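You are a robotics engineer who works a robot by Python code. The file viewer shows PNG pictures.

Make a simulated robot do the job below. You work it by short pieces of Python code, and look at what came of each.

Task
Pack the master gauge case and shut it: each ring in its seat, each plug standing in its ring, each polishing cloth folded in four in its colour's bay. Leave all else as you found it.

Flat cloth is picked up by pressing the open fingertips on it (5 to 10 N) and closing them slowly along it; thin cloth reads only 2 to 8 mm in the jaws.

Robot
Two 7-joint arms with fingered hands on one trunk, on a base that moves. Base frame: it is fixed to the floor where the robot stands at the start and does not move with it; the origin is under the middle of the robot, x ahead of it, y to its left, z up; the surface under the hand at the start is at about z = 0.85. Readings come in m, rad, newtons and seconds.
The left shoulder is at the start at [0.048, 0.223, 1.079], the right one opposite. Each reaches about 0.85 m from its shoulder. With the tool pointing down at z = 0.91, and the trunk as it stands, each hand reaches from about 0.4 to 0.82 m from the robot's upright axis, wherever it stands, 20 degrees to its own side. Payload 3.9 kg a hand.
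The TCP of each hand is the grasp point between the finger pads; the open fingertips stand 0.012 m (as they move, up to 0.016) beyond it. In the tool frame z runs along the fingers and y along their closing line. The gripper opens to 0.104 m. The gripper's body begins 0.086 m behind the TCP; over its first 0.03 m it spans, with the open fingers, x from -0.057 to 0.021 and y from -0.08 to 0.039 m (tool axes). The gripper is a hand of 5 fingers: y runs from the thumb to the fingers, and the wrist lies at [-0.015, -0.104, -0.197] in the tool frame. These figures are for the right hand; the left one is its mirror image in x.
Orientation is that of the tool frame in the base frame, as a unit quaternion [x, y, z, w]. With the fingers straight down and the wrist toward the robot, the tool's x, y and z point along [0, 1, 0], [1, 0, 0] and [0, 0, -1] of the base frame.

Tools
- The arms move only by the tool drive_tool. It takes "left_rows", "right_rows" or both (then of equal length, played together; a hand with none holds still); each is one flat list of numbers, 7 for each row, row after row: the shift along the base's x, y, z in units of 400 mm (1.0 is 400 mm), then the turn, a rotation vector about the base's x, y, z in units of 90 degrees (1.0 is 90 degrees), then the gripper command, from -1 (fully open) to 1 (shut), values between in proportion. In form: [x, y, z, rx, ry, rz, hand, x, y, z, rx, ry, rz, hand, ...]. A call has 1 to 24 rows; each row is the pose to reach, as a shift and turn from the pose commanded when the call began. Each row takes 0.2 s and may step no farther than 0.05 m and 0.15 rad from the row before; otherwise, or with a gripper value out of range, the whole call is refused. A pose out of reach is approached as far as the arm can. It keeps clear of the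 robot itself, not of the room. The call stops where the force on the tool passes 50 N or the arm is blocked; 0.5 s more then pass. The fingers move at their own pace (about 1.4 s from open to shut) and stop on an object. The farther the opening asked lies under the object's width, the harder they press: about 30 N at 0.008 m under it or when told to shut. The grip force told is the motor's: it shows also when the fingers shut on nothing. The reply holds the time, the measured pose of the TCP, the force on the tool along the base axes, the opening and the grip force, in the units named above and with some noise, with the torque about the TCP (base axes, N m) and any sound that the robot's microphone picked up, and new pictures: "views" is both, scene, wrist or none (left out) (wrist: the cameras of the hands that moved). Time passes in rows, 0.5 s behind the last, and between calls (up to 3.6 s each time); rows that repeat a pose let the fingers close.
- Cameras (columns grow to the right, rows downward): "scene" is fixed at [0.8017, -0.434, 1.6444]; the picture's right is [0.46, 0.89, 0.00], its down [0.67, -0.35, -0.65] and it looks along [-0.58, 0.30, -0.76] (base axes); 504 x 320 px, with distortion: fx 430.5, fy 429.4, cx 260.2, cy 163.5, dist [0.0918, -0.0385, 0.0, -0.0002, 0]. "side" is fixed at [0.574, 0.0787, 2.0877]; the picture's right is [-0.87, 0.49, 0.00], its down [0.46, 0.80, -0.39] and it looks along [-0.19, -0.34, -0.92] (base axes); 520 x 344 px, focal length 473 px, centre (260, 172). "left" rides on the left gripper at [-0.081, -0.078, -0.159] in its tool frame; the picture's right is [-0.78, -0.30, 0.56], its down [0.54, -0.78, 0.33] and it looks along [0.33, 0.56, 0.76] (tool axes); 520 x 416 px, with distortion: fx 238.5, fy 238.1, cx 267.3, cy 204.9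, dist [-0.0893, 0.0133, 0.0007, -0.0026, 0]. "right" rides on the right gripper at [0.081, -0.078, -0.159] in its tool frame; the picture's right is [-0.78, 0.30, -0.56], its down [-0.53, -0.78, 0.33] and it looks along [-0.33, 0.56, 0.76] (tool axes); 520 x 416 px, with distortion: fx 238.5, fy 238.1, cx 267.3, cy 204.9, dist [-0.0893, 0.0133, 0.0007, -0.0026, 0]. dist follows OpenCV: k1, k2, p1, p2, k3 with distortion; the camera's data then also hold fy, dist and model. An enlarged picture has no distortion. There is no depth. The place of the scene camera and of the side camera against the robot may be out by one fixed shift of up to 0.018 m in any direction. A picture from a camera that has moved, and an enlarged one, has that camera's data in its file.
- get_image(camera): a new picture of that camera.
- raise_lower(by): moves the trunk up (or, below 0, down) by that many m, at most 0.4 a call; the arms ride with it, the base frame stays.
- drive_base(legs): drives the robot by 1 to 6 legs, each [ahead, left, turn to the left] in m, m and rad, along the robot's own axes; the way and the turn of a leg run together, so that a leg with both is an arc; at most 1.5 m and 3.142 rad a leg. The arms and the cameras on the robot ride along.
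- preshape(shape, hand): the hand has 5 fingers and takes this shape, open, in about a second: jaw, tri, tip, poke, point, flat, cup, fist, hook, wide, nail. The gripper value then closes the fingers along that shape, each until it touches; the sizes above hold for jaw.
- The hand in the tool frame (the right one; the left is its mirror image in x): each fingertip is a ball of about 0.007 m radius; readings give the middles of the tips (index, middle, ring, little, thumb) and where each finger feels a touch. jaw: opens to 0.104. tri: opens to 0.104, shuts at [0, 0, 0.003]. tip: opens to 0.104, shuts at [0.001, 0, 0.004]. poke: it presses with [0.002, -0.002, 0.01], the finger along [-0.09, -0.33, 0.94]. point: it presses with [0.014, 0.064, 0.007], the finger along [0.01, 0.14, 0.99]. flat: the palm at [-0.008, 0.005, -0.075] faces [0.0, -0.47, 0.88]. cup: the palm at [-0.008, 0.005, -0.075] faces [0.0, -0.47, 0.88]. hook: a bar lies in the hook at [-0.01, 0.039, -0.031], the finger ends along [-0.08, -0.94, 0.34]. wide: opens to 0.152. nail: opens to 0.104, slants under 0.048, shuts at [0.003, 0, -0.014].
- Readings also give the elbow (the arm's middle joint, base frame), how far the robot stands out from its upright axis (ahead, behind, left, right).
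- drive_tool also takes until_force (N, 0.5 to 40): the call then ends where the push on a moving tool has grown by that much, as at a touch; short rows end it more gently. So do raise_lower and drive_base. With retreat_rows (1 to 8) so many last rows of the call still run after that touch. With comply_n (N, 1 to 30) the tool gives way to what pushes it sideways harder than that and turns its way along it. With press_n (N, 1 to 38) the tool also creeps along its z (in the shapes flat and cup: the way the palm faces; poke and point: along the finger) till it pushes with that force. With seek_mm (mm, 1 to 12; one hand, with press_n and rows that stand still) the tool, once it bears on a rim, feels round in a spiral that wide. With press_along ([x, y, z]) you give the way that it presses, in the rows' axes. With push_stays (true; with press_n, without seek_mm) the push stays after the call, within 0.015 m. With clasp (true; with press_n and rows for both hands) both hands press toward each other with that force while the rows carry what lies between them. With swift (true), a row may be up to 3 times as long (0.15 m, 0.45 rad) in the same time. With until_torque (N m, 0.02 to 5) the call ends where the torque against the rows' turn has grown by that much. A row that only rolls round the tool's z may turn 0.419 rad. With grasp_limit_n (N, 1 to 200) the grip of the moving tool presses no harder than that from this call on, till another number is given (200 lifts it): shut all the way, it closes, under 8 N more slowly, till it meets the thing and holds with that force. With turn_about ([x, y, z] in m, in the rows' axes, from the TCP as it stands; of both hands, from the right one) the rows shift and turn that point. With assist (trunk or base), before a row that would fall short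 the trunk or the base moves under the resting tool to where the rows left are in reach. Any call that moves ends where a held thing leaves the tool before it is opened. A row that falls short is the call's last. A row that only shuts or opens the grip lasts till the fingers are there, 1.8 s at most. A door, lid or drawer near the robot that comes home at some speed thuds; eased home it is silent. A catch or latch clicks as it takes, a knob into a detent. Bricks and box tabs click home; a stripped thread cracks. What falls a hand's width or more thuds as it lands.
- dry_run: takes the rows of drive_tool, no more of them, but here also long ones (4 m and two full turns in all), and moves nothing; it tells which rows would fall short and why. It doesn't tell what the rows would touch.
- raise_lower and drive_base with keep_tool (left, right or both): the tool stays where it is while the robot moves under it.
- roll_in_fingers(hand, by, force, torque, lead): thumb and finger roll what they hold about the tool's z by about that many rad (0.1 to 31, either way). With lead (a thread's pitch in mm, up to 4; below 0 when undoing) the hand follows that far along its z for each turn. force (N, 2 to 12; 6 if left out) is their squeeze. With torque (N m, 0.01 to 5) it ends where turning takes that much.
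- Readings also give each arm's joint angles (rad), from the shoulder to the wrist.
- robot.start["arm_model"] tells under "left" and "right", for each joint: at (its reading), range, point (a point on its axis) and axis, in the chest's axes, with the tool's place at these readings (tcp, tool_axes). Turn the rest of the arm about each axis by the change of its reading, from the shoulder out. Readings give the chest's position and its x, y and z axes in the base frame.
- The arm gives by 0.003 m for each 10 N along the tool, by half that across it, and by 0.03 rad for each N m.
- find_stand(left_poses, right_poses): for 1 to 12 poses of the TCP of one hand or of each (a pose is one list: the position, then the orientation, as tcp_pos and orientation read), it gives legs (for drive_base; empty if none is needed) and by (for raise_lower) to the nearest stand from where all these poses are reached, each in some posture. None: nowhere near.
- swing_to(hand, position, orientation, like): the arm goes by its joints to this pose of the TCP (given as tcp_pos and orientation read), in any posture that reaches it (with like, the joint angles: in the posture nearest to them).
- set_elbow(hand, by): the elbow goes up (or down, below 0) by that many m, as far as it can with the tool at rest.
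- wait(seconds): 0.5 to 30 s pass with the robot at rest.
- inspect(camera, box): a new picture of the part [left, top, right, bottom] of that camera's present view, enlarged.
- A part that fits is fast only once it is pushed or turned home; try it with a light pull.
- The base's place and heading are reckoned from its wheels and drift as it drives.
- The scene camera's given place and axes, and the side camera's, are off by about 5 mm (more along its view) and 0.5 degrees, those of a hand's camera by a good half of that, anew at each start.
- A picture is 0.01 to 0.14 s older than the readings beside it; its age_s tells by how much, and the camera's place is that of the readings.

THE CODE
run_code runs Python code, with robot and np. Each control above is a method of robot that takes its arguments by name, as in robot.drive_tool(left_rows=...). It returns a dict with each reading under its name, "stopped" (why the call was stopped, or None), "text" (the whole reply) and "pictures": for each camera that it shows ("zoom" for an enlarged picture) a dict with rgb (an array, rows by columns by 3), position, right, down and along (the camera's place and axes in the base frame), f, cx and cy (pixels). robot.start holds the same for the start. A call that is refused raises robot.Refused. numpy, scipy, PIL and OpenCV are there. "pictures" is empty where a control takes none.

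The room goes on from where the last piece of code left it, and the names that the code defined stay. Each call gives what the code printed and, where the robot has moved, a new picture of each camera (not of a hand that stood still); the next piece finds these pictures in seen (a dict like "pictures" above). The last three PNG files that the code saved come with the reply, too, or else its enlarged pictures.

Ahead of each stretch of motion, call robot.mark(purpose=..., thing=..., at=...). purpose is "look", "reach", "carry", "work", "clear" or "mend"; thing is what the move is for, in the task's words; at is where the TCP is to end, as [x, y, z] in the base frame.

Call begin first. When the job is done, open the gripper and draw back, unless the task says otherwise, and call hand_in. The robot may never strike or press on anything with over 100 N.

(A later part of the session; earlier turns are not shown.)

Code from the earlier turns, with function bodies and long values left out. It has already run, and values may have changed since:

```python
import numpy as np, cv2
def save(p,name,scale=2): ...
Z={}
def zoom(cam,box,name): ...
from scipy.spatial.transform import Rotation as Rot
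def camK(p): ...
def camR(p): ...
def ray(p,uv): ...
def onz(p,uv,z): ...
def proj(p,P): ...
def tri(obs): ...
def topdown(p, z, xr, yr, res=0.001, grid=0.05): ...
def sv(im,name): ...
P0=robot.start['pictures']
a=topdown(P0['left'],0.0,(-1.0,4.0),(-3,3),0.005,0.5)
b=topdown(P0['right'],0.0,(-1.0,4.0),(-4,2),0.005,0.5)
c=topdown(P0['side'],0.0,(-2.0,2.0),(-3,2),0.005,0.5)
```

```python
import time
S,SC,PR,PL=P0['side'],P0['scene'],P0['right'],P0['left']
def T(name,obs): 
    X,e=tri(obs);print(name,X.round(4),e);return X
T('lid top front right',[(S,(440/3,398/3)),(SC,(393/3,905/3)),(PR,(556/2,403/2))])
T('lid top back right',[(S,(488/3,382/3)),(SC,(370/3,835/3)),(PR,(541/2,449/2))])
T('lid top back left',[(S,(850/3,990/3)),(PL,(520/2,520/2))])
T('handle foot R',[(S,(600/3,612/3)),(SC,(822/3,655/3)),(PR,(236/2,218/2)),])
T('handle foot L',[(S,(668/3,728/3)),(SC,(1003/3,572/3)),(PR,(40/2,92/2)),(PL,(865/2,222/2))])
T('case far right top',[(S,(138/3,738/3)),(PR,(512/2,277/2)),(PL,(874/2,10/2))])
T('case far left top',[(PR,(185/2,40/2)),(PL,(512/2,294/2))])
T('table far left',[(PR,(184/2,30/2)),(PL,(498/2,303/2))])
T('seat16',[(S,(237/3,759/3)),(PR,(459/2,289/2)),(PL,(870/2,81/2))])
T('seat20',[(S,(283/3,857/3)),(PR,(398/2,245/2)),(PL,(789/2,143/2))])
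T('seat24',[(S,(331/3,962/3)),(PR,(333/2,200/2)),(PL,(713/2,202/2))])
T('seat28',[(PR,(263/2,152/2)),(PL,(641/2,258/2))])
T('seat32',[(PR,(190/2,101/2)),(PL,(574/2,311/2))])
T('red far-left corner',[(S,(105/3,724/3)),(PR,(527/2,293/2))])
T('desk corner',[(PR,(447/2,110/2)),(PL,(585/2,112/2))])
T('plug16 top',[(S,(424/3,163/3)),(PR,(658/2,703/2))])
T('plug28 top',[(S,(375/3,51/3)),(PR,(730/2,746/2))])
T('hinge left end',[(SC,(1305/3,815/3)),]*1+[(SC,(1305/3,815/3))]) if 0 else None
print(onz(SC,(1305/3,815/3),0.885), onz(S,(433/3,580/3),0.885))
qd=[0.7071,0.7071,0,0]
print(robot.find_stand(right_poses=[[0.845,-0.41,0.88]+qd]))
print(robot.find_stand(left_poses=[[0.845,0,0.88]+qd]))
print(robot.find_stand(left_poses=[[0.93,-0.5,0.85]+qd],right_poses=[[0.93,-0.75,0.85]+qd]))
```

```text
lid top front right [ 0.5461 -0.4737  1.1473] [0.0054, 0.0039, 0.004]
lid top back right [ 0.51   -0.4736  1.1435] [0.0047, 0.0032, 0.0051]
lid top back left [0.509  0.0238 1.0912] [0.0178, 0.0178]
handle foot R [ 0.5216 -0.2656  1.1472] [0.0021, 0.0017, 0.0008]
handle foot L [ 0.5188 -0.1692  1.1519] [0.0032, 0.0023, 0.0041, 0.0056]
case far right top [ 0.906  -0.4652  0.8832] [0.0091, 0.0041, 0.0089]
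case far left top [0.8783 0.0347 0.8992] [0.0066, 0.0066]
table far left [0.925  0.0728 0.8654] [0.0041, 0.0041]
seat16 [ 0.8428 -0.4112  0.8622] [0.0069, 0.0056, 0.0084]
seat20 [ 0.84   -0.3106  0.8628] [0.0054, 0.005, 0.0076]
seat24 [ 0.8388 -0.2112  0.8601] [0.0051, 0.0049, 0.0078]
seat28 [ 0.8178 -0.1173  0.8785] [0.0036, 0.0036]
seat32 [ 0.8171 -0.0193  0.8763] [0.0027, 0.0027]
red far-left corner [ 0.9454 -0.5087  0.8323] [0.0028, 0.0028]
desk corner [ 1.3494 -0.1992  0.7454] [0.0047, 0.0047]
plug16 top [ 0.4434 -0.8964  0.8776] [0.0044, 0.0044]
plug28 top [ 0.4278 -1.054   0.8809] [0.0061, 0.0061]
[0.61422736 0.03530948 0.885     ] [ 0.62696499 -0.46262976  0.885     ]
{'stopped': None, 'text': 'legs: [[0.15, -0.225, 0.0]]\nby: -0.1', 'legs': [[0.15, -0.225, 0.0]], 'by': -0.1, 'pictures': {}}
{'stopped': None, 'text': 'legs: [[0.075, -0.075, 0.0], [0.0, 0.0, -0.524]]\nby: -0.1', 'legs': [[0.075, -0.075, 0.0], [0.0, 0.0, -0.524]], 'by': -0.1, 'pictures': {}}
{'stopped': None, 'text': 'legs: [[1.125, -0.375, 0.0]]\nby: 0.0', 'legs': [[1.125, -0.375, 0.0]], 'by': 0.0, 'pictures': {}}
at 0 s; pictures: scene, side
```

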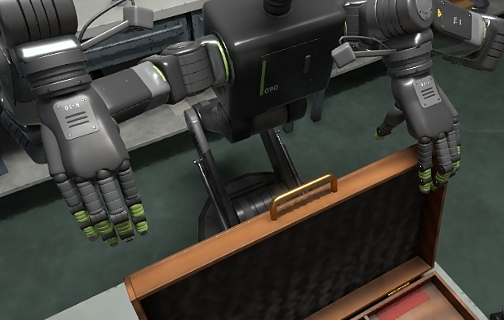

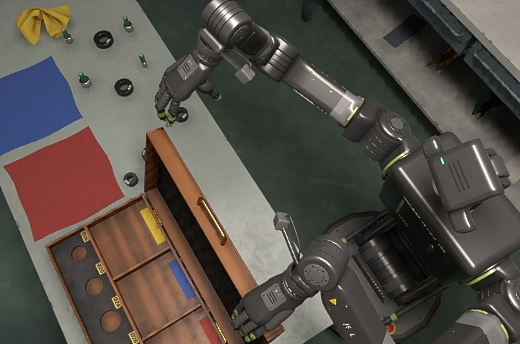

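```python
LOG=[]
def show(r,keys=None):
    global R
    R=r; LOG.append({k:v for k,v in r.items() if k!='pictures'})
    if r.get('stopped'): print('STOPPED:',r['stopped'])
    if keys=='all': print(r['text'])
    return r
R=robot.start
robot.mark(purpose='reach',thing='rings (hands up clear of the lid)',at=[0.44,-0.44,1.40])
r=show(robot.raise_lower(by=0.18),'all')
```

```text
time: 2.7
left_tcp_pos: [0.5031, -0.0276, 1.3169]
left_orientation: [0.707, 0.708, 0.001, 0.001]
left_contact_force: [0.2, 0.2, 0.6]
left_torque: [-0.02, 0.02, 0.02]
left_gripper_width: 0.1034
left_grip_force: 0.1
left_shape: jaw
left_fingertips: [[-0.0057, 0.0572, 0.0027], [0.0111, 0.0587, 0.0041], [0.0276, 0.0602, 0.0004], [0.0435, 0.0566, -0.0196], [-0.0002, -0.0592, 0.002]]
left_joint angles: [1.703, 0.019, -0.885, 1.358, 0.85, -2.011, 0.984]
left_elbow: [0.3348, 0.2111, 1.3221]
right_tcp_pos: [0.4366, -0.4414, 1.401]
right_orientation: [0.706, 0.708, -0.001, 0.0]
right_contact_force: [0.6, -0.2, 0.2]
right_torque: [-0.03, 0.02, 0.0]
right_gripper_width: 0.1038
right_grip_force: 0.1
right_shape: jaw
right_fingertips: [[0.0052, 0.0584, 0.0036], [-0.0114, 0.059, 0.0044], [-0.0285, 0.0588, 0.0002], [-0.0422, 0.0571, -0.0187], [0.0005, -0.0594, 0.0025]]
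right_joint angles: [1.885, 1.0, -0.784, 1.353, 1.258, -2.011, 0.209]
right_elbow: [0.1846, -0.4917, 1.3356]
trunk travel left (down, up): [-0.38, 0.011]
robot x, y, heading: [0.0009, -0.0003, 0.005]
stands out: [0.58, 0.311, 0.287, 0.567]
chest position: [-0.0271, -0.0029, 1.2648]
chest axes: [[1.0, 0.0, -0.0028], [0.0, 1.0, 0.0022], [0.0028, -0.0022, 1.0]]
at 3 s; pictures: scene, right, left, side
```

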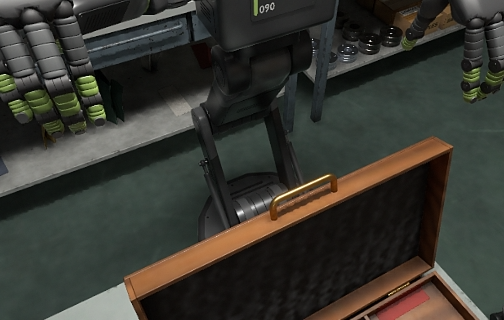

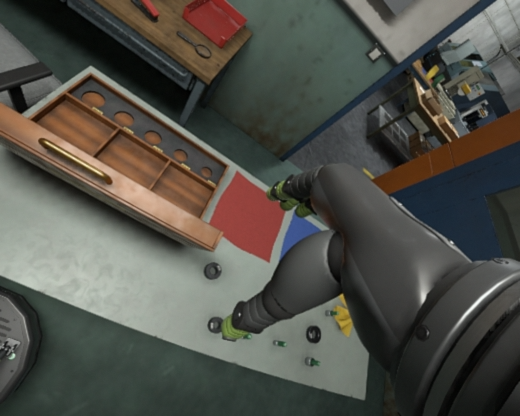

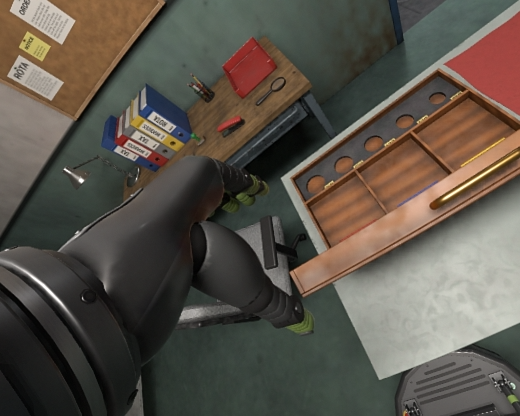

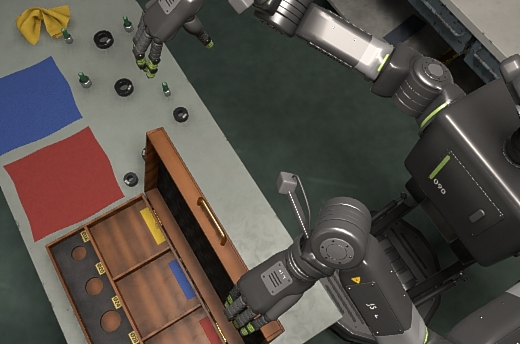

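```python
P1=dict(seen)
sv(topdown(P1['right'],0.85,(0.0,1.5),(-2.2,0.6),0.002,0.1),'td_right.png')
sv(topdown(P1['left'],0.85,(0.0,1.5),(-1.0,1.5),0.002,0.1),'td_left.png')
zoom('right',[290,260,450,416],'r4')
```

```text
r4 {'position': array([ 0.3588, -0.36  ,  1.5596]), 'right': array([ 0.2959, -0.7754,  0.5579]), 'down': array([-0.7766, -0.5353, -0.3321]), 'along': array([ 0.5561, -0.3351, -0.7606]), 'f': 539.6, 'cx': -2.3, 'cy': -125.6, 'age_s': 0.028, 'rgb': (417, 520, 3)}
at 3 s; pictures: td_right.png, td_left.png, r4.png
```

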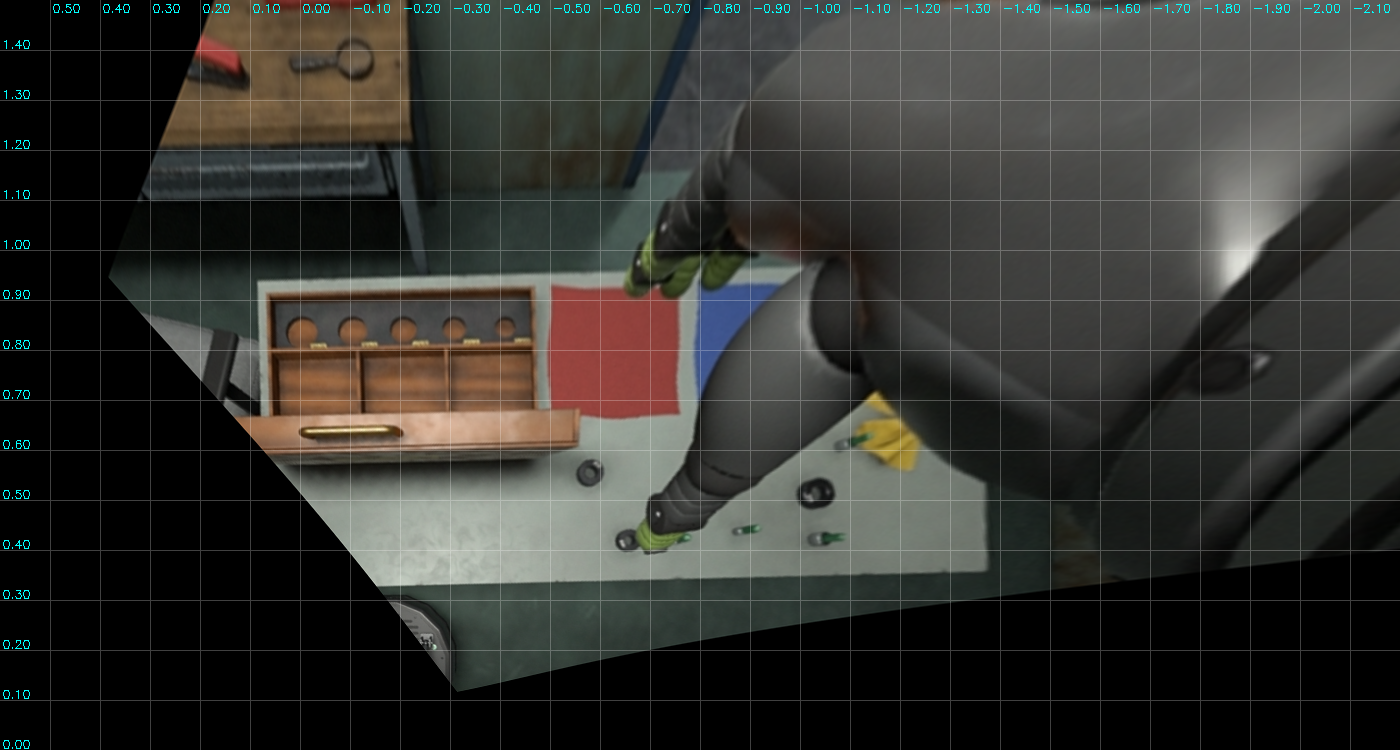

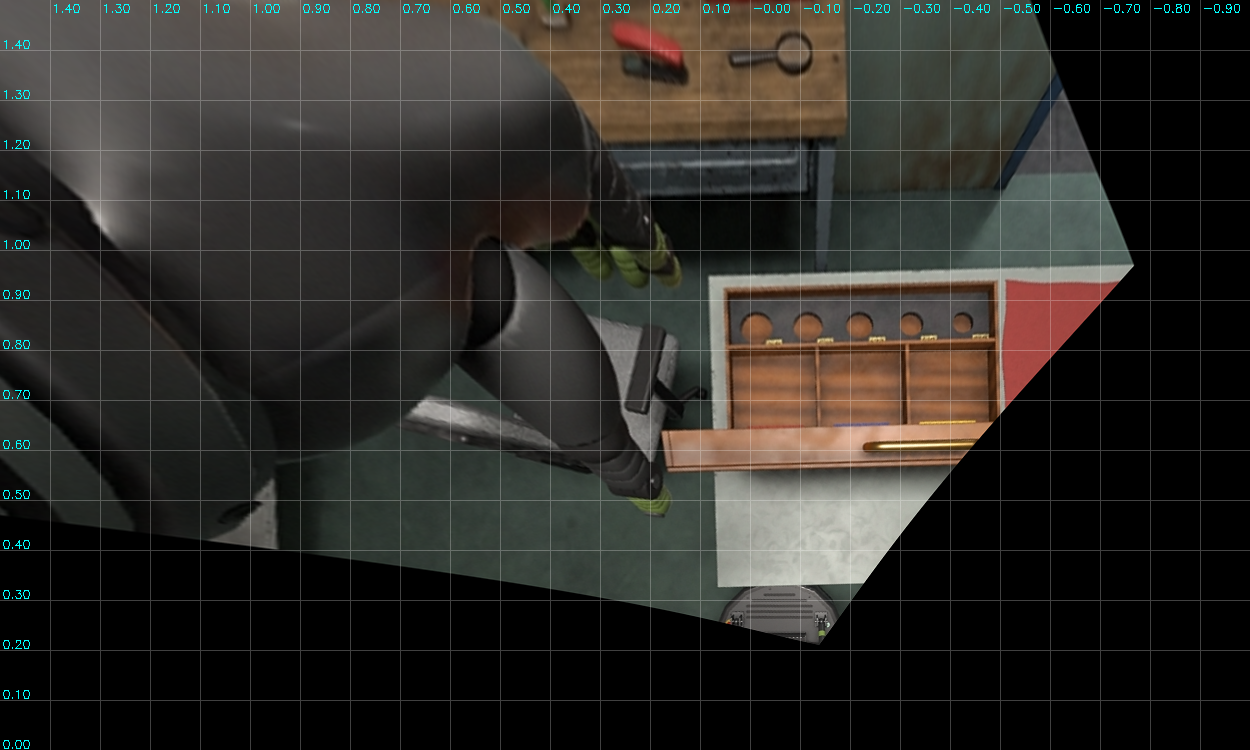

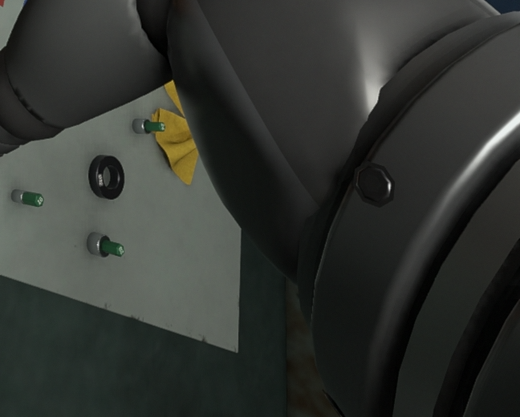

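```python
zoom('right',[360,100,520,280],'r5')
save(P1['right'],'right.png',3)
for nm,p in (('P0',PR),('P1',P1['right'])):
    print(nm,p['position'])
```

```text
r5 {'position': array([ 0.3588, -0.36  ,  1.5596]), 'right': array([ 0.2959, -0.7754,  0.5579]), 'down': array([-0.7766, -0.5353, -0.3321]), 'along': array([ 0.5561, -0.3351, -0.7606]), 'f': 487.0, 'cx': -116.1, 'cy': 244.7, 'age_s': 0.028, 'rgb': (417, 520, 3)}
P0 [ 0.3581 -0.3607  1.38  ]
P1 [ 0.3588 -0.36    1.5596]
at 3 s; pictures: r5.png, right.png
```

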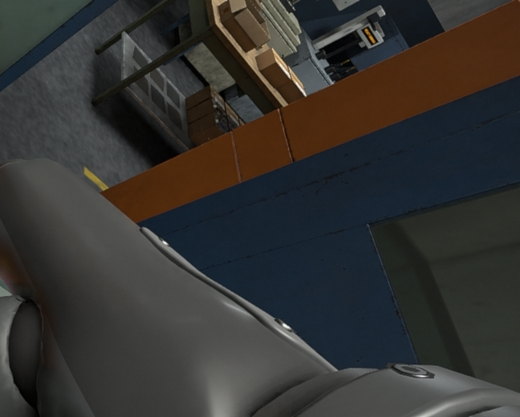

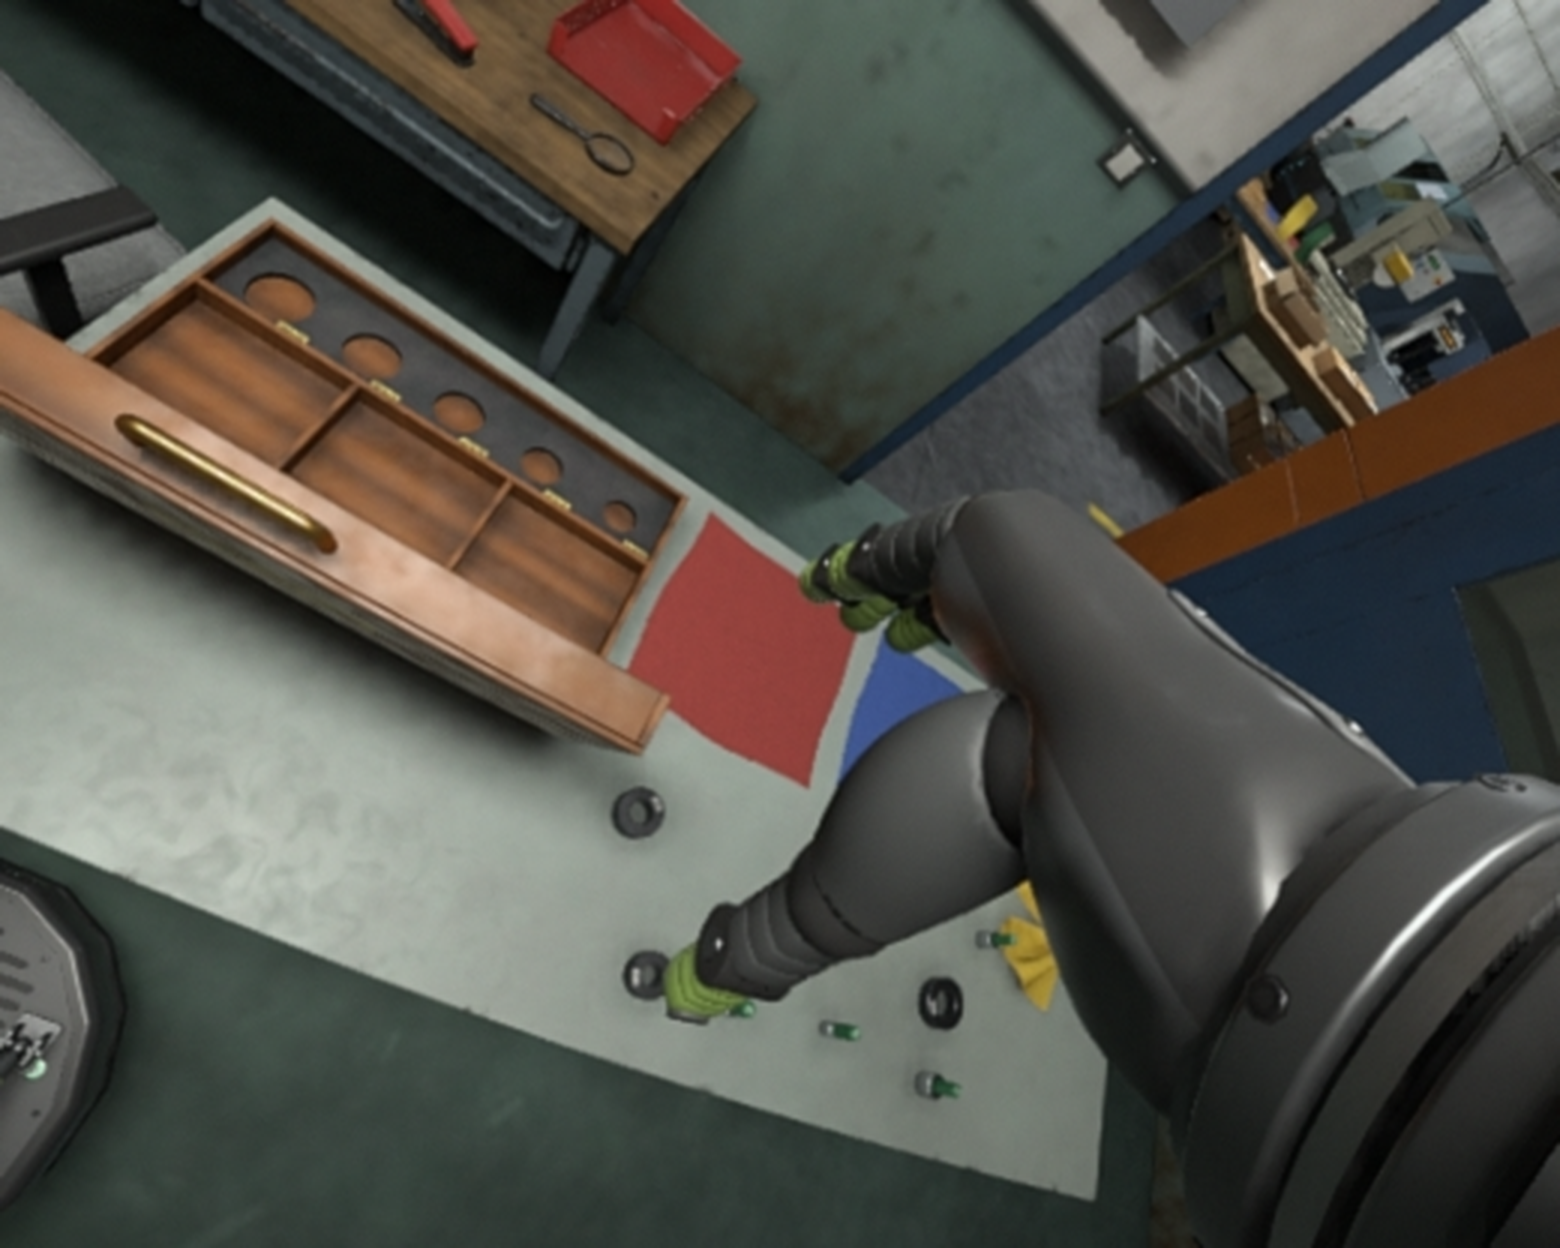

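```python
X=T('window corner',[(Z['r5'],(368,224)),(Z['r1'],(472,303))])
print(onz(Z['r5'],[(368,224),(418,368)],X[2]))
print(onz(Z['r1'],[(472,303),(519,408)],X[2]))
X=T('joint1 near',[(Z['r5'],(292,162)),(Z['r1'],(402,262))])
X=T('joint1 far',[(Z['r5'],(280,110)),(Z['r1'],(391,226))])
X=T('joint2 near',[(Z['r5'],(241,182)),(Z['r1'],(362,279))])
X=T('joint2 far',[(Z['r5'],(233,133)),(Z['r1'],(356,243))])
print(onz(P1['right'],[(845/3,478/3),(620/3,320/3),(548/3,378/3),(1150/3,1240/3),(1148/3,1130/3)],0))
```

```text
window corner [ 1.7747 -2.0962  1.252 ] [0.0001, 0.0001]
[[ 1.77460914 -2.096212    1.25198223]
 [ 1.2625235  -2.10538698  1.25198223]]
[[ 1.77470956 -2.09611611  1.25198223]
 [ 1.21392651 -2.01095245  1.25198223]]
joint1 near [ 2.3968 -2.3034  1.0445] [0.0023, 0.0023]
joint1 far [ 2.7255 -2.2711  1.0568] [0.0016, 0.0016]
joint2 near [ 2.4979 -2.4076  0.8027] [0.0017, 0.0017]
joint2 far [ 2.6634 -2.2282  0.8671] [0.002, 0.002]
[[ 2.06035054 -1.01680537  0.        ]
 [ 2.00316174 -0.17425646  0.        ]
 [ 1.66507823 -0.12857524  0.        ]
 [ 0.29640348 -2.89486179  0.        ]
 [ 0.59300942 -2.8388816   0.        ]]
at 3 s; pictures: none, as the robot has not moved
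```

```python
AM=robot.start['arm_model']
RD=np.array([[0,1,0],[1,0,0],[0,0,-1.]]).T
def Rz(a): return Rot.from_euler('z',a,degrees=True).as_matrix()
def Rdown(yaw,pitch=0,roll=0):
    # yaw: heading of the fingers side (tool y); pitch>0 swings the fingers outward (wrist back and lower)
    return Rz(yaw)@Rot.from_euler('y',-pitch,degrees=True).as_matrix()@Rot.from_euler('x',roll,degrees=True).as_matrix()@RD
def quat(M): return Rot.from_matrix(M).as_quat().tolist()
def fk(hand,q):
    m=AM[hand]; Rm=np.eye(3); t=np.zeros(3); pts=[];axs=[]
    for i in range(7):
        p=np.array(m['point'][i]);a=np.array(m['axis'][i]);a=a/np.linalg.norm(a)
        pts.append(Rm@p+t);axs.append(Rm@a)
        Ri=Rot.from_rotvec(a*(q[i]-m['at'][i])).as_matrix()
        t=Rm@(p-Ri@p)+t; Rm=Rm@Ri
    A=np.array(m['tool_axes']).T
    u,_,vt=np.linalg.svd(A);A=u@vt
    return Rm@np.array(m['tcp'])+t, Rm@A, np.array(pts), np.array(axs)
def chest(r): return np.array(r['chest position']),np.array(r['chest axes']).T
for h in ('left','right'):
    c,C=chest(R);p,M,pts,_=fk(h,R[h+'_joint angles'])
    print(h,c+C@p,R[h+'_tcp_pos'],(C@M).round(3),(c+pts@C.T).round(3),R[h+'_elbow'])
qf=quat(Rdown(180))
for nm,l,r_ in [('seats',[[0.843,-0.41,0.88]+qf],[[0.835,-0.01,0.88]+qf,[0.71,-0.04,0.88]+qf]),
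  ('cloth red',[[0.93,-0.75,0.85]+qf,[0.69,-0.75,0.85]+qf],[[0.93,-0.5,0.85]+qf,[0.69,-0.5,0.85]+qf]),
  ('plugs',[[0.43,-1.02,0.88]+qf],[[0.44,-0.87,0.88]+qf]),
  ('ring20',[[0.42,-0.74,0.88]+qf],[[0.42,-0.65,0.86]+qf])]:
    print(nm,robot.find_stand(left_poses=l,right_poses=r_)['text'])
```

```text
left [ 0.50207656 -0.02608637  1.31782624] [0.5031, -0.0276, 1.3169] [[ 0.     1.     0.002]
 [ 1.    -0.    -0.001]
 [-0.001  0.002 -1.   ]] [[ 0.011  0.153  1.265]
 [ 0.011  0.222  1.265]
 [ 0.109  0.224  1.278]
 [ 0.335  0.213  1.321]
 [ 0.368  0.144  1.383]
 [ 0.397 -0.011  1.515]
 [ 0.43  -0.011  1.471]] [0.3348, 0.2111, 1.3221]
right [ 0.43543718 -0.4382722   1.40280913] [0.4366, -0.4414, 1.401] [[ 0.001  1.     0.   ]
 [ 1.    -0.001 -0.004]
 [-0.004  0.    -1.   ]] [[ 0.011 -0.154  1.265]
 [ 0.011 -0.224  1.265]
 [ 0.061 -0.307  1.281]
 [ 0.186 -0.492  1.337]
 [ 0.238 -0.491  1.421]
 [ 0.331 -0.452  1.6  ]
 [ 0.364 -0.453  1.556]] [0.1846, -0.4917, 1.3356]
seats legs: [[1.125, -0.3, 0.0], [0.0, 0.0, -1.571]]
by: 0.0
cloth red legs: None
by: None
plugs legs: [[0.225, -0.9, 0.0]]
by: 0.0
ring20 legs: [[0.3, -0.6, 0.0]]
by: 0.0
at 3 s; pictures: scene, side
```

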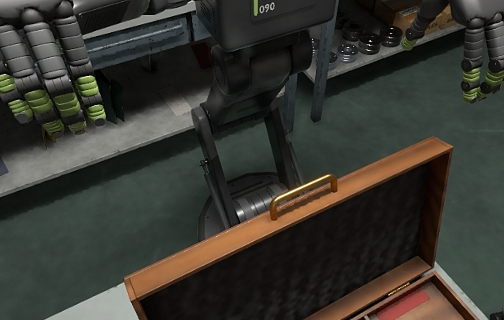

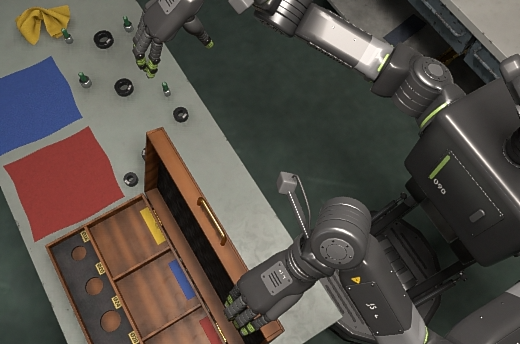

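```python
def zoomat(cam,P,name,half=43,src=None):
    p=src if src is not None else seen[cam]
    u,v=proj(p,P)[0];H,W=np.asarray(p['rgb']).shape[:2]
    hv=half*H/W
    u=np.clip(u,half,W-half);v=np.clip(v,hv,H-hv)
    r=robot.inspect(camera=cam,box=[int(round(u-half)),int(round(v-hv)),int(round(u+half)),int(round(v+hv))])
    z=r['pictures']['zoom'];Z[name]=z
    return z
def grid_img(im,step=50,sc=2):
    im=cv2.resize(np.asarray(im).astype(np.uint8),None,fx=sc,fy=sc,interpolation=cv2.INTER_CUBIC)
    for u in range(0,im.shape[1]//sc,step):
        cv2.line(im,(int((u+.5)*sc),0),(int((u+.5)*sc),8),(0,255,255),1);cv2.putText(im,str(u),(u*sc+2,20),0,0.4,(0,255,255),1)
    for v in range(0,im.shape[0]//sc,step):
        cv2.line(im,(0,int((v+.5)*sc)),(8,int((v+.5)*sc)),(0,255,255),1);cv2.putText(im,str(v),(10,v*sc+4),0,0.4,(0,255,255),1)
    return im
zoomat('side',[0.53,-0.93,0.85],'a1');zoomat('side',[0.46,-0.75,0.85],'a2');zoomat('side',[0.63,-0.55,0.85],'a3')
for n in ('a1','a2','a3'): sv(grid_img(Z[n]['rgb']),n+'.png')
```

```text
at 3 s; pictures: a1.png, a2.png, a3.png
```

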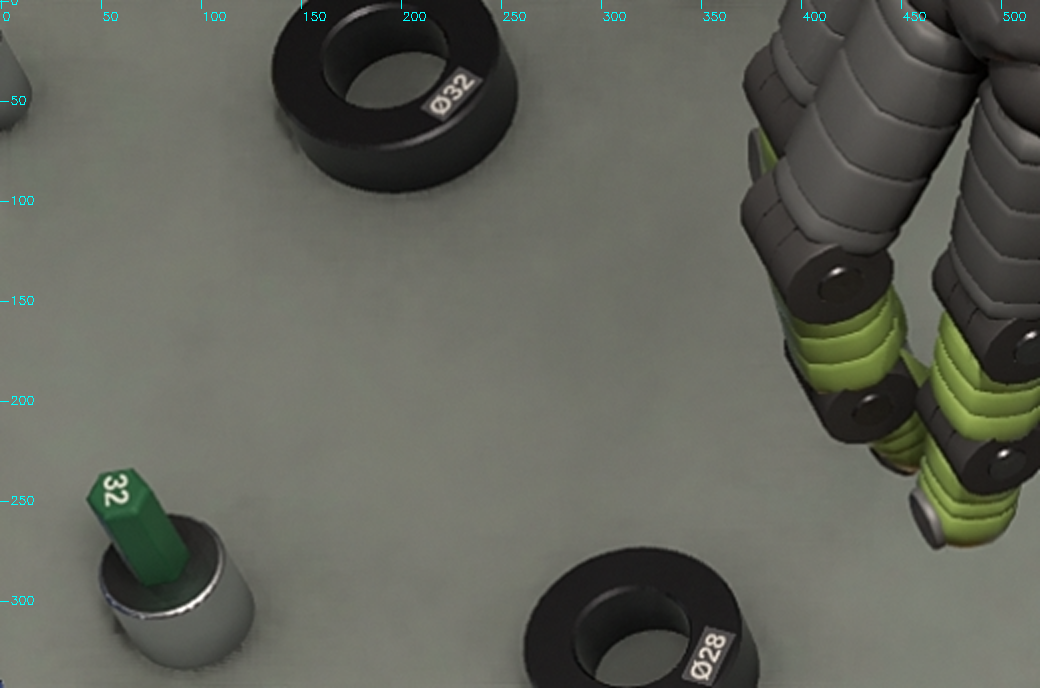

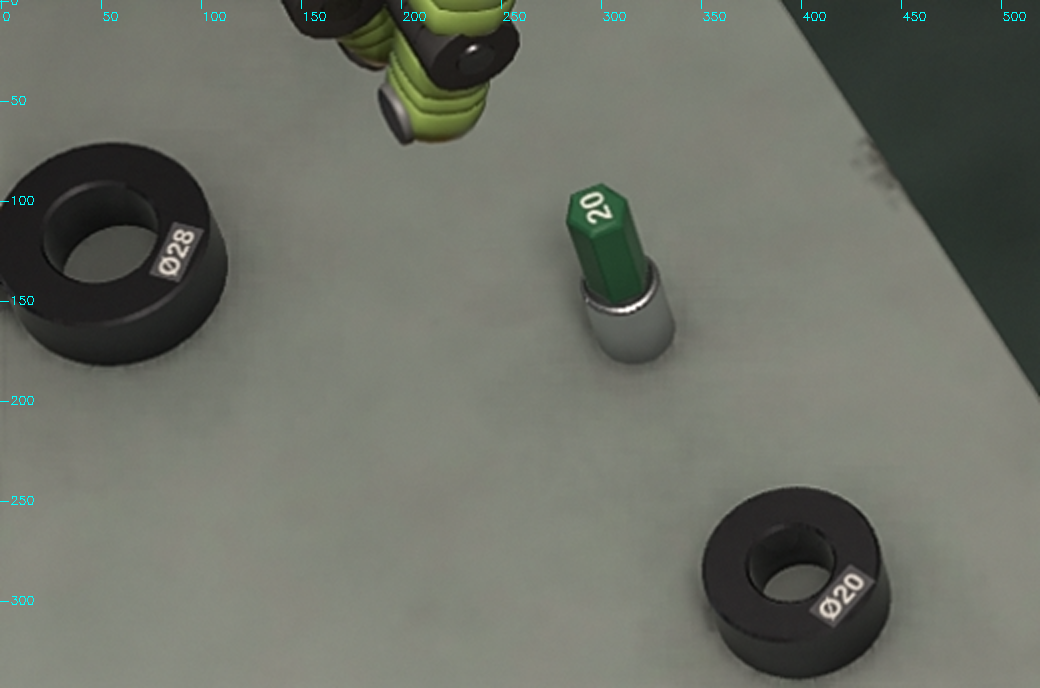

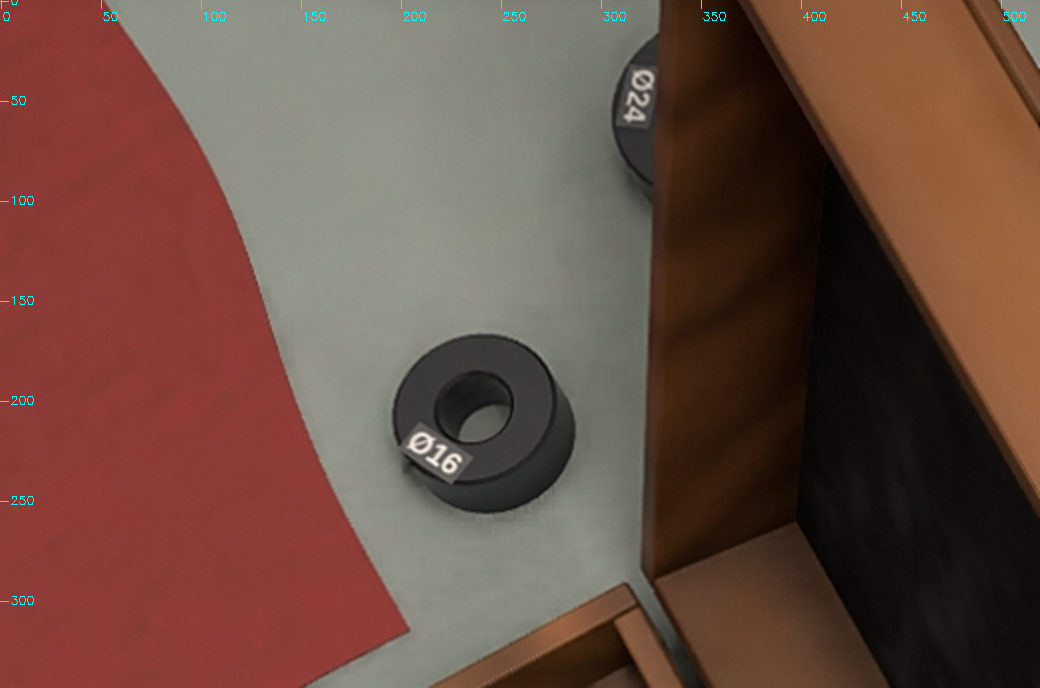

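```python
from scipy.optimize import least_squares
from scipy.ndimage import map_coordinates, gaussian_filter
def circ(c,r,a0=0,a1=360,n=60):
    a=np.radians(np.linspace(a0,a1,n,endpoint=False))
    return np.c_[c[0]+r*np.cos(a),c[1]+r*np.sin(a),np.full(n,c[2])], np.c_[-np.sin(a),np.cos(a),np.zeros(n)]
def seg(a,b,n=20,m=0.04):
    a=np.array(a,float);b=np.array(b,float);t=np.linspace(m,1-m,n)[:,None]
    return a+(b-a)*t, np.tile((b-a)/np.linalg.norm(b-a),(n,1))
def edgefit(views,model,x0,wins=(8,5,3),prior=None,sig=1.0,minmag=2.0,verbose=True):
    # model(x,i)-> (P,T) for view i ; views: list of pics or functions x->pic
    x=np.array(x0,float);xi=x.copy()
    def pic(i,x): return views[i](x) if callable(views[i]) else views[i]
    G=[gaussian_filter(np.asarray(pic(i,x)['rgb']).astype(float),(sig,sig,0)) for i in range(len(views))]
    for w in wins:
        M=[]
        for i in range(len(views)):
            p=pic(i,x);P,Tn=model(x,i);uv=proj(p,P);t=proj(p,P+1e-4*Tn)-uv;t/=np.linalg.norm(t,axis=1,keepdims=True)+1e-12
            n=np.c_[-t[:,1],t[:,0]];s=np.arange(-w-1,w+1.01,0.25)
            pts=uv[:,None,:]+s[None,:,None]*n[:,None,:]
            pr=np.stack([map_coordinates(G[i][...,c],[pts[...,1],pts[...,0]],order=1,mode='nearest') for c in range(3)],-1)
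            g=np.linalg.norm(pr[:,4:]-pr[:,:-4],axis=2)/np.sqrt(3);ss=s[2:-2]
            k=np.argmax(g*(1-0.3*(ss/w)**2).clip(0.2),1);mag=g[np.arange(len(k)),k]
            H,W=G[i].shape[:2]
            ok=(mag>minmag)&(k>0)&(k<len(ss)-1)&(uv[:,0]>3)&(uv[:,0]<W-4)&(uv[:,1]>3)&(uv[:,1]<H-4)
            M.append((uv+ss[k][:,None]*n,n,ok))
        def res(x):
            o=[]
            for i,(q,n,ok) in enumerate(M):
                P,_=model(x,i);o.append((((proj(pic(i,x),P)-q)*n).sum(1))[ok])
            if prior is not None:o.append((x-xi)/np.array(prior))
            return np.concatenate(o)
        sol=least_squares(res,x,loss='cauchy',f_scale=0.7,x_scale=1e-3,diff_step=None);x=sol.x
    e=res(x)
    if verbose: print('fit n=%d med=%.2f inl=%.2f'%(len(e),np.median(abs(e)),(abs(e)<1).mean()),x.round(4))
    return x
def drawpts(p,P,im=None,sc=2,col=(0,255,0)):
    if im is None: im=cv2.resize(np.asarray(p['rgb']).astype(np.uint8),None,fx=sc,fy=sc,interpolation=cv2.INTER_CUBIC)
    for u,v in proj(p,P):
        if abs(u)<5000 and abs(v)<5000: cv2.circle(im,(int(round((u+.5)*sc-.5)),int(round((v+.5)*sc-.5))),1,col,-1)
    return im
def cat(L): return np.vstack([l[0] for l in L]),np.vstack([l[1] for l in L])
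def facing(p,c): 
    d=np.array(p['position'])-np.array([c[0],c[1],0]);return np.degrees(np.arctan2(d[1],d[0]))
def ringmodel(p,x,y,z0,Ro,ri,h):
    a=facing(p,(x,y))
    return cat([circ((x,y,z0+h),Ro,a+100,a+260,40),circ((x,y,z0),Ro,a-80,a+80,40),circ((x,y,z0),ri,a+140,a+220,14),circ((x,y,z0+h),ri,a-40,a+40,14)])
def plugmodel(p,x,y,z0,r,h,H):
    a=facing(p,(x,y))
    return cat([circ((x,y,z0),r,a-85,a+85,30),circ((x,y,z0+h),r,a+90,a+125,8),circ((x,y,z0+h),r,a-125,a-90,8)])
ZT=0.85
ims=[]
for nm,z,uv,D in [(16,'a3',(236,203),.039),(20,'a2',(395,281),.045),(28,'a2',(49,116),.057),(32,'a1',(192,25),.063)]:
    p=Z[z];c=onz(p,uv,ZT+0.02)
    m=lambda x,i:ringmodel(p,x[0],x[1],ZT,x[2],x[3],x[4])
    x=edgefit([p],m,[c[0],c[1],D/2,nm/2000,0.02]);print(nm,'OD',2*x[2],'ID',2*x[3],'h',x[4])
    ims.append(drawpts(p,m(x,0)[0],sc=1))
sv(np.vstack([np.hstack(ims[:2]),np.hstack(ims[2:])]),'fit.png')
zoomat('side',[0.84,-0.36,0.86],'a4');zoomat('side',[0.84,-0.22,0.86],'a5')
for n in ('a4','a5'): sv(grid_img(Z[n]['rgb']),n+'.png')
```

```text
fit n=108 med=0.12 inl=1.00 [ 0.6438 -0.5307  0.0189  0.0081  0.0177]
16 OD 0.03780104366101864 ID 0.016252491017505036 h 0.017742969788693976
fit n=108 med=0.22 inl=0.98 [ 0.4314 -0.6491  0.0219  0.0102  0.0177]
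20 OD 0.04383011630167464 ID 0.020320771877103117 h 0.01770818653791012
fit n=98 med=0.13 inl=1.00 [ 0.5406 -0.8202  0.0273  0.0143  0.0179]
28 OD 0.054637220492831075 ID 0.02853620314308092 h 0.017877059985133892
fit n=80 med=0.22 inl=1.00 [ 0.526  -1.0189  0.0297  0.0164  0.018 ]
32 OD 0.05948742088327666 ID 0.032707936057035404 h 0.017979905756236734
at 3 s; pictures: fit.png, a4.png, a5.png
```

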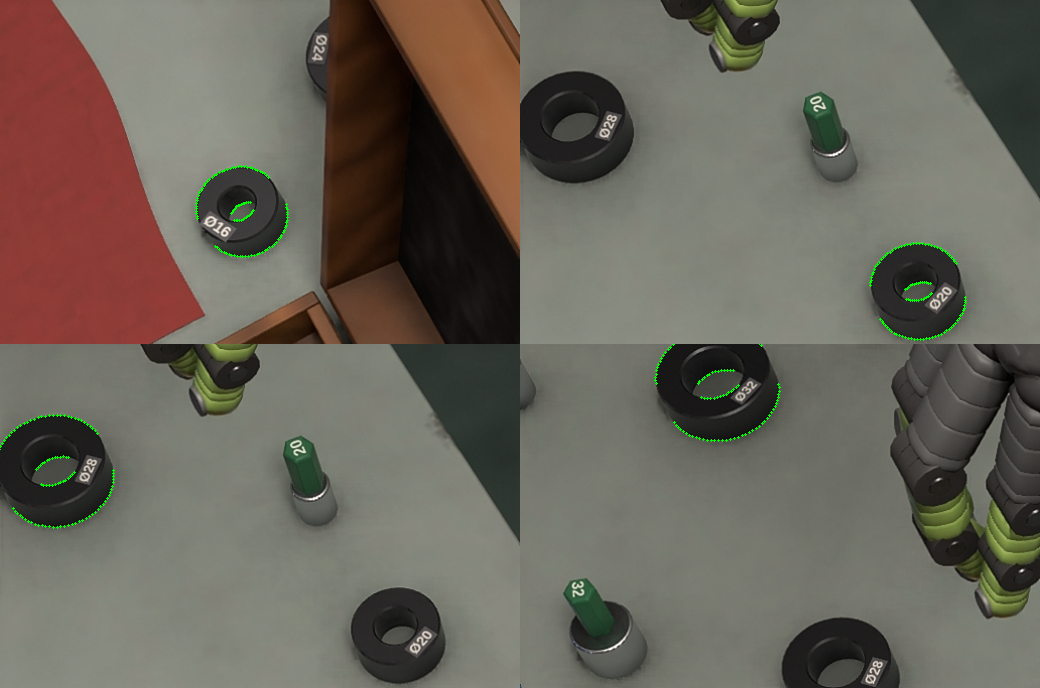

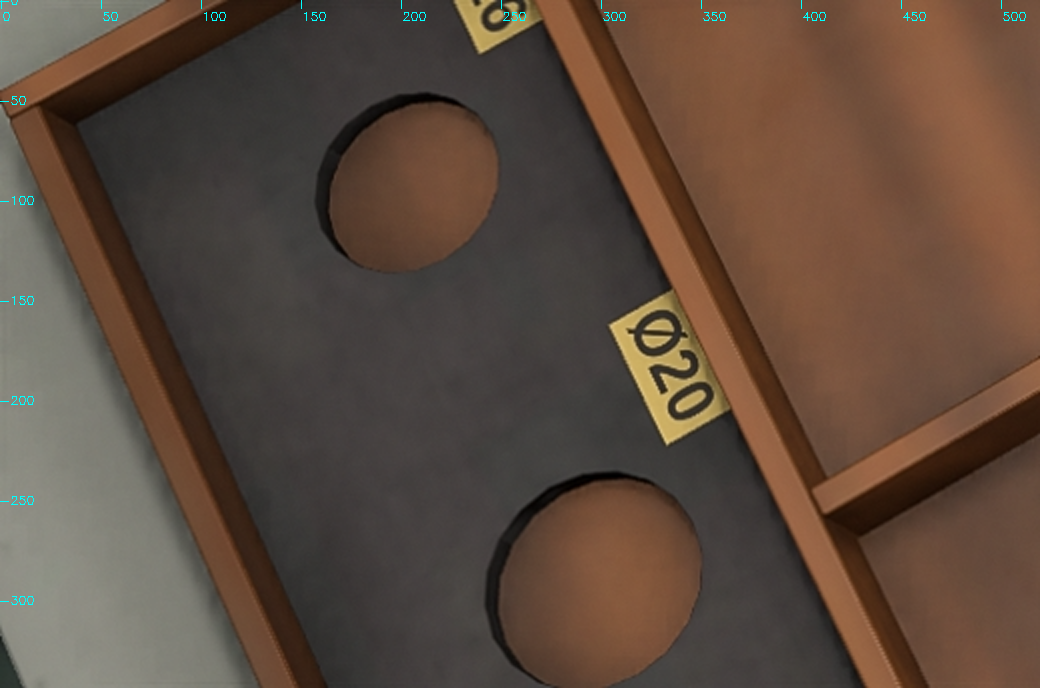

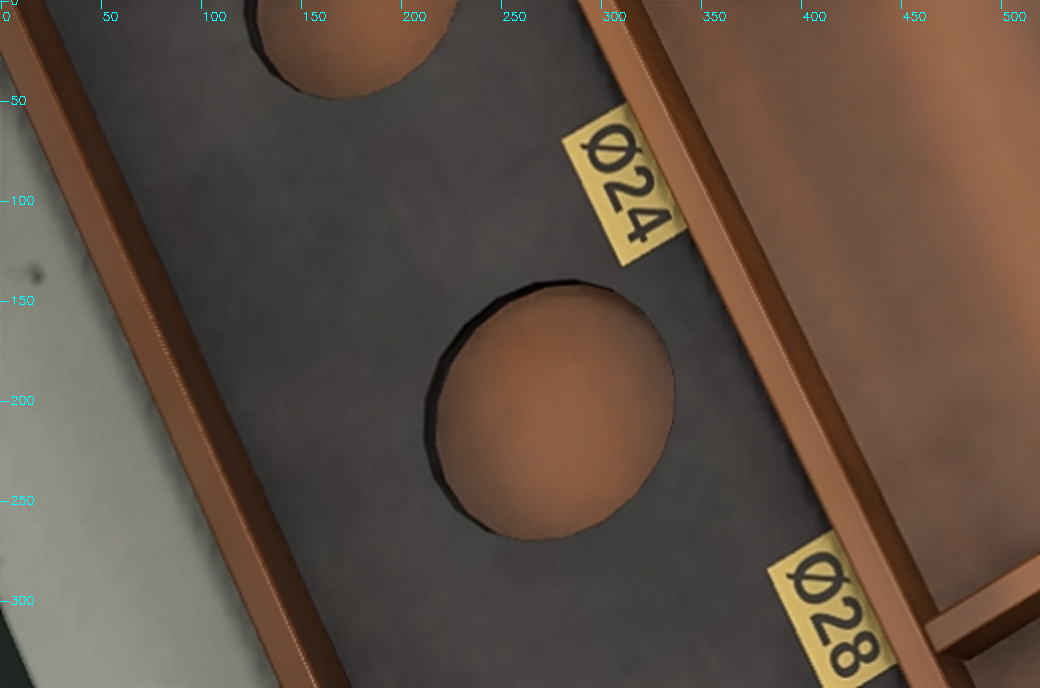

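```python
def seatmodel(p,x,y,zf,r,d):
    a=facing(p,(x,y))
    return cat([circ((x,y,zf),r,a-80,a+80,40),circ((x,y,zf),r,a+120,a+240,30),circ((x,y,zf-d),r,a+120,a+240,30)])
ims=[]
for nm,z,uv,D in [(16,'a4',(203,91),.041),(20,'a4',(296,290),.046),(24,'a5',(274,204),.052)]:
    p=Z[z];c=onz(p,uv,ZT+0.015)
    m=lambda x,i:seatmodel(p,x[0],x[1],ZT+0.015,x[2],x[3])
    x=edgefit([p],m,[c[0],c[1],D/2,0.008],wins=(3,2,2),sig=0.7);print(nm,'D',2*x[2],'depth',x[3])
    ims.append(drawpts(p,m(x,0)[0],sc=1))
def height(p,uvb,uvt,zb):
    B=onz(p,uvb,zb);v=ray(p,uvt)[0];o=np.array(p['position']);t=((B-o)[:2]@v[:2])/(v[:2]@v[:2]);Q=o+t*v
    return (Q[2]-zb).round(4),B.round(4),np.linalg.norm((Q-B)[:2]).round(4)
print('wall over foam',height(Z['a4'],(39,61),(19.5,53),0.865))
print('divider over floor',height(Z['a4'],(429.5,267),(411,257),0.857))
print(onz(Z['a4'],[(19.5,53),(4,58),(0,46),(411,257),(405,243),(423,330)],0.885))
# plugs
for nm,z,uvb,uvt in [(20,'a2',(316,163),(298,103)),(32,'a1',(94,307),(57,245))]:
    p=Z[z];c=onz(p,uvb,ZT)
    m=lambda x,i:plugmodel(p,x[0],x[1],ZT,x[2],x[3],0)
    x=edgefit([p],m,[c[0],c[1],nm/2000,0.02],wins=(4,3,2));print(nm,'D',2*x[2],'h',x[3])
    print(height(p,proj(p,[x[0],x[1],ZT])[0],uvt,ZT))
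    ims.append(drawpts(p,m(x,0)[0],sc=1))
print('handle',np.linalg.norm(np.diff(onz(Z['a2'],[(283,110),(313,97.5)],0.9),axis=0)))
sv(np.vstack([np.hstack(ims[:2]),np.hstack(ims[3:5])]),'fit.png')
zoomat('side',[0.50,-1.08,0.87],'a6');zoomat('side',[0.44,-0.9,0.87],'a7')
for n in ('a6','a7'): sv(grid_img(Z[n]['rgb']),n+'.png')
```

```text
fit n=100 med=0.23 inl=0.95 [ 0.8462 -0.4042  0.0197  0.0082]
16 D 0.03932681861112173 depth 0.00824193638980017
fit n=90 med=0.23 inl=1.00 [ 0.8429 -0.3045  0.0226  0.0083]
20 D 0.04523144583937058 depth 0.008276507094163105
fit n=100 med=0.24 inl=0.99 [ 0.8396 -0.2049  0.0256  0.0083]
24 D 0.05115853051342654 depth 0.008303175539631568
wall over foam (np.float64(0.0187), array([ 0.9034, -0.4518,  0.865 ]), np.float64(0.0012))
divider over floor (np.float64(0.0265), array([ 0.7916, -0.2878,  0.857 ]), np.float64(0.0005))
[[ 0.90413162 -0.45055188  0.885     ]
 [ 0.9106569  -0.45174998  0.885     ]
 [ 0.91036577 -0.4576107   0.885     ]
 [ 0.79175555 -0.2871207   0.885     ]
 [ 0.79168474 -0.29374026  0.885     ]
 [ 0.79904904 -0.25694095  0.885     ]]
fit n=46 med=0.21 inl=1.00 [ 0.4338 -0.74    0.0099  0.0214]
20 D 0.019827140089485735 h 0.02142112243825806
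(np.float64(0.0557), array([ 0.4337, -0.7401,  0.85  ]), np.float64(0.0004))
fit n=46 med=0.25 inl=0.93 [ 0.6354 -0.8949  0.0159  0.0219]
32 D 0.03187223397198764 h 0.02190596579199766
(np.float64(0.056), array([ 0.6352, -0.8949,  0.85  ]), np.float64(0.0003))
handle 0.015858194276583214
at 3 s; pictures: fit.png, a6.png, a7.png
```

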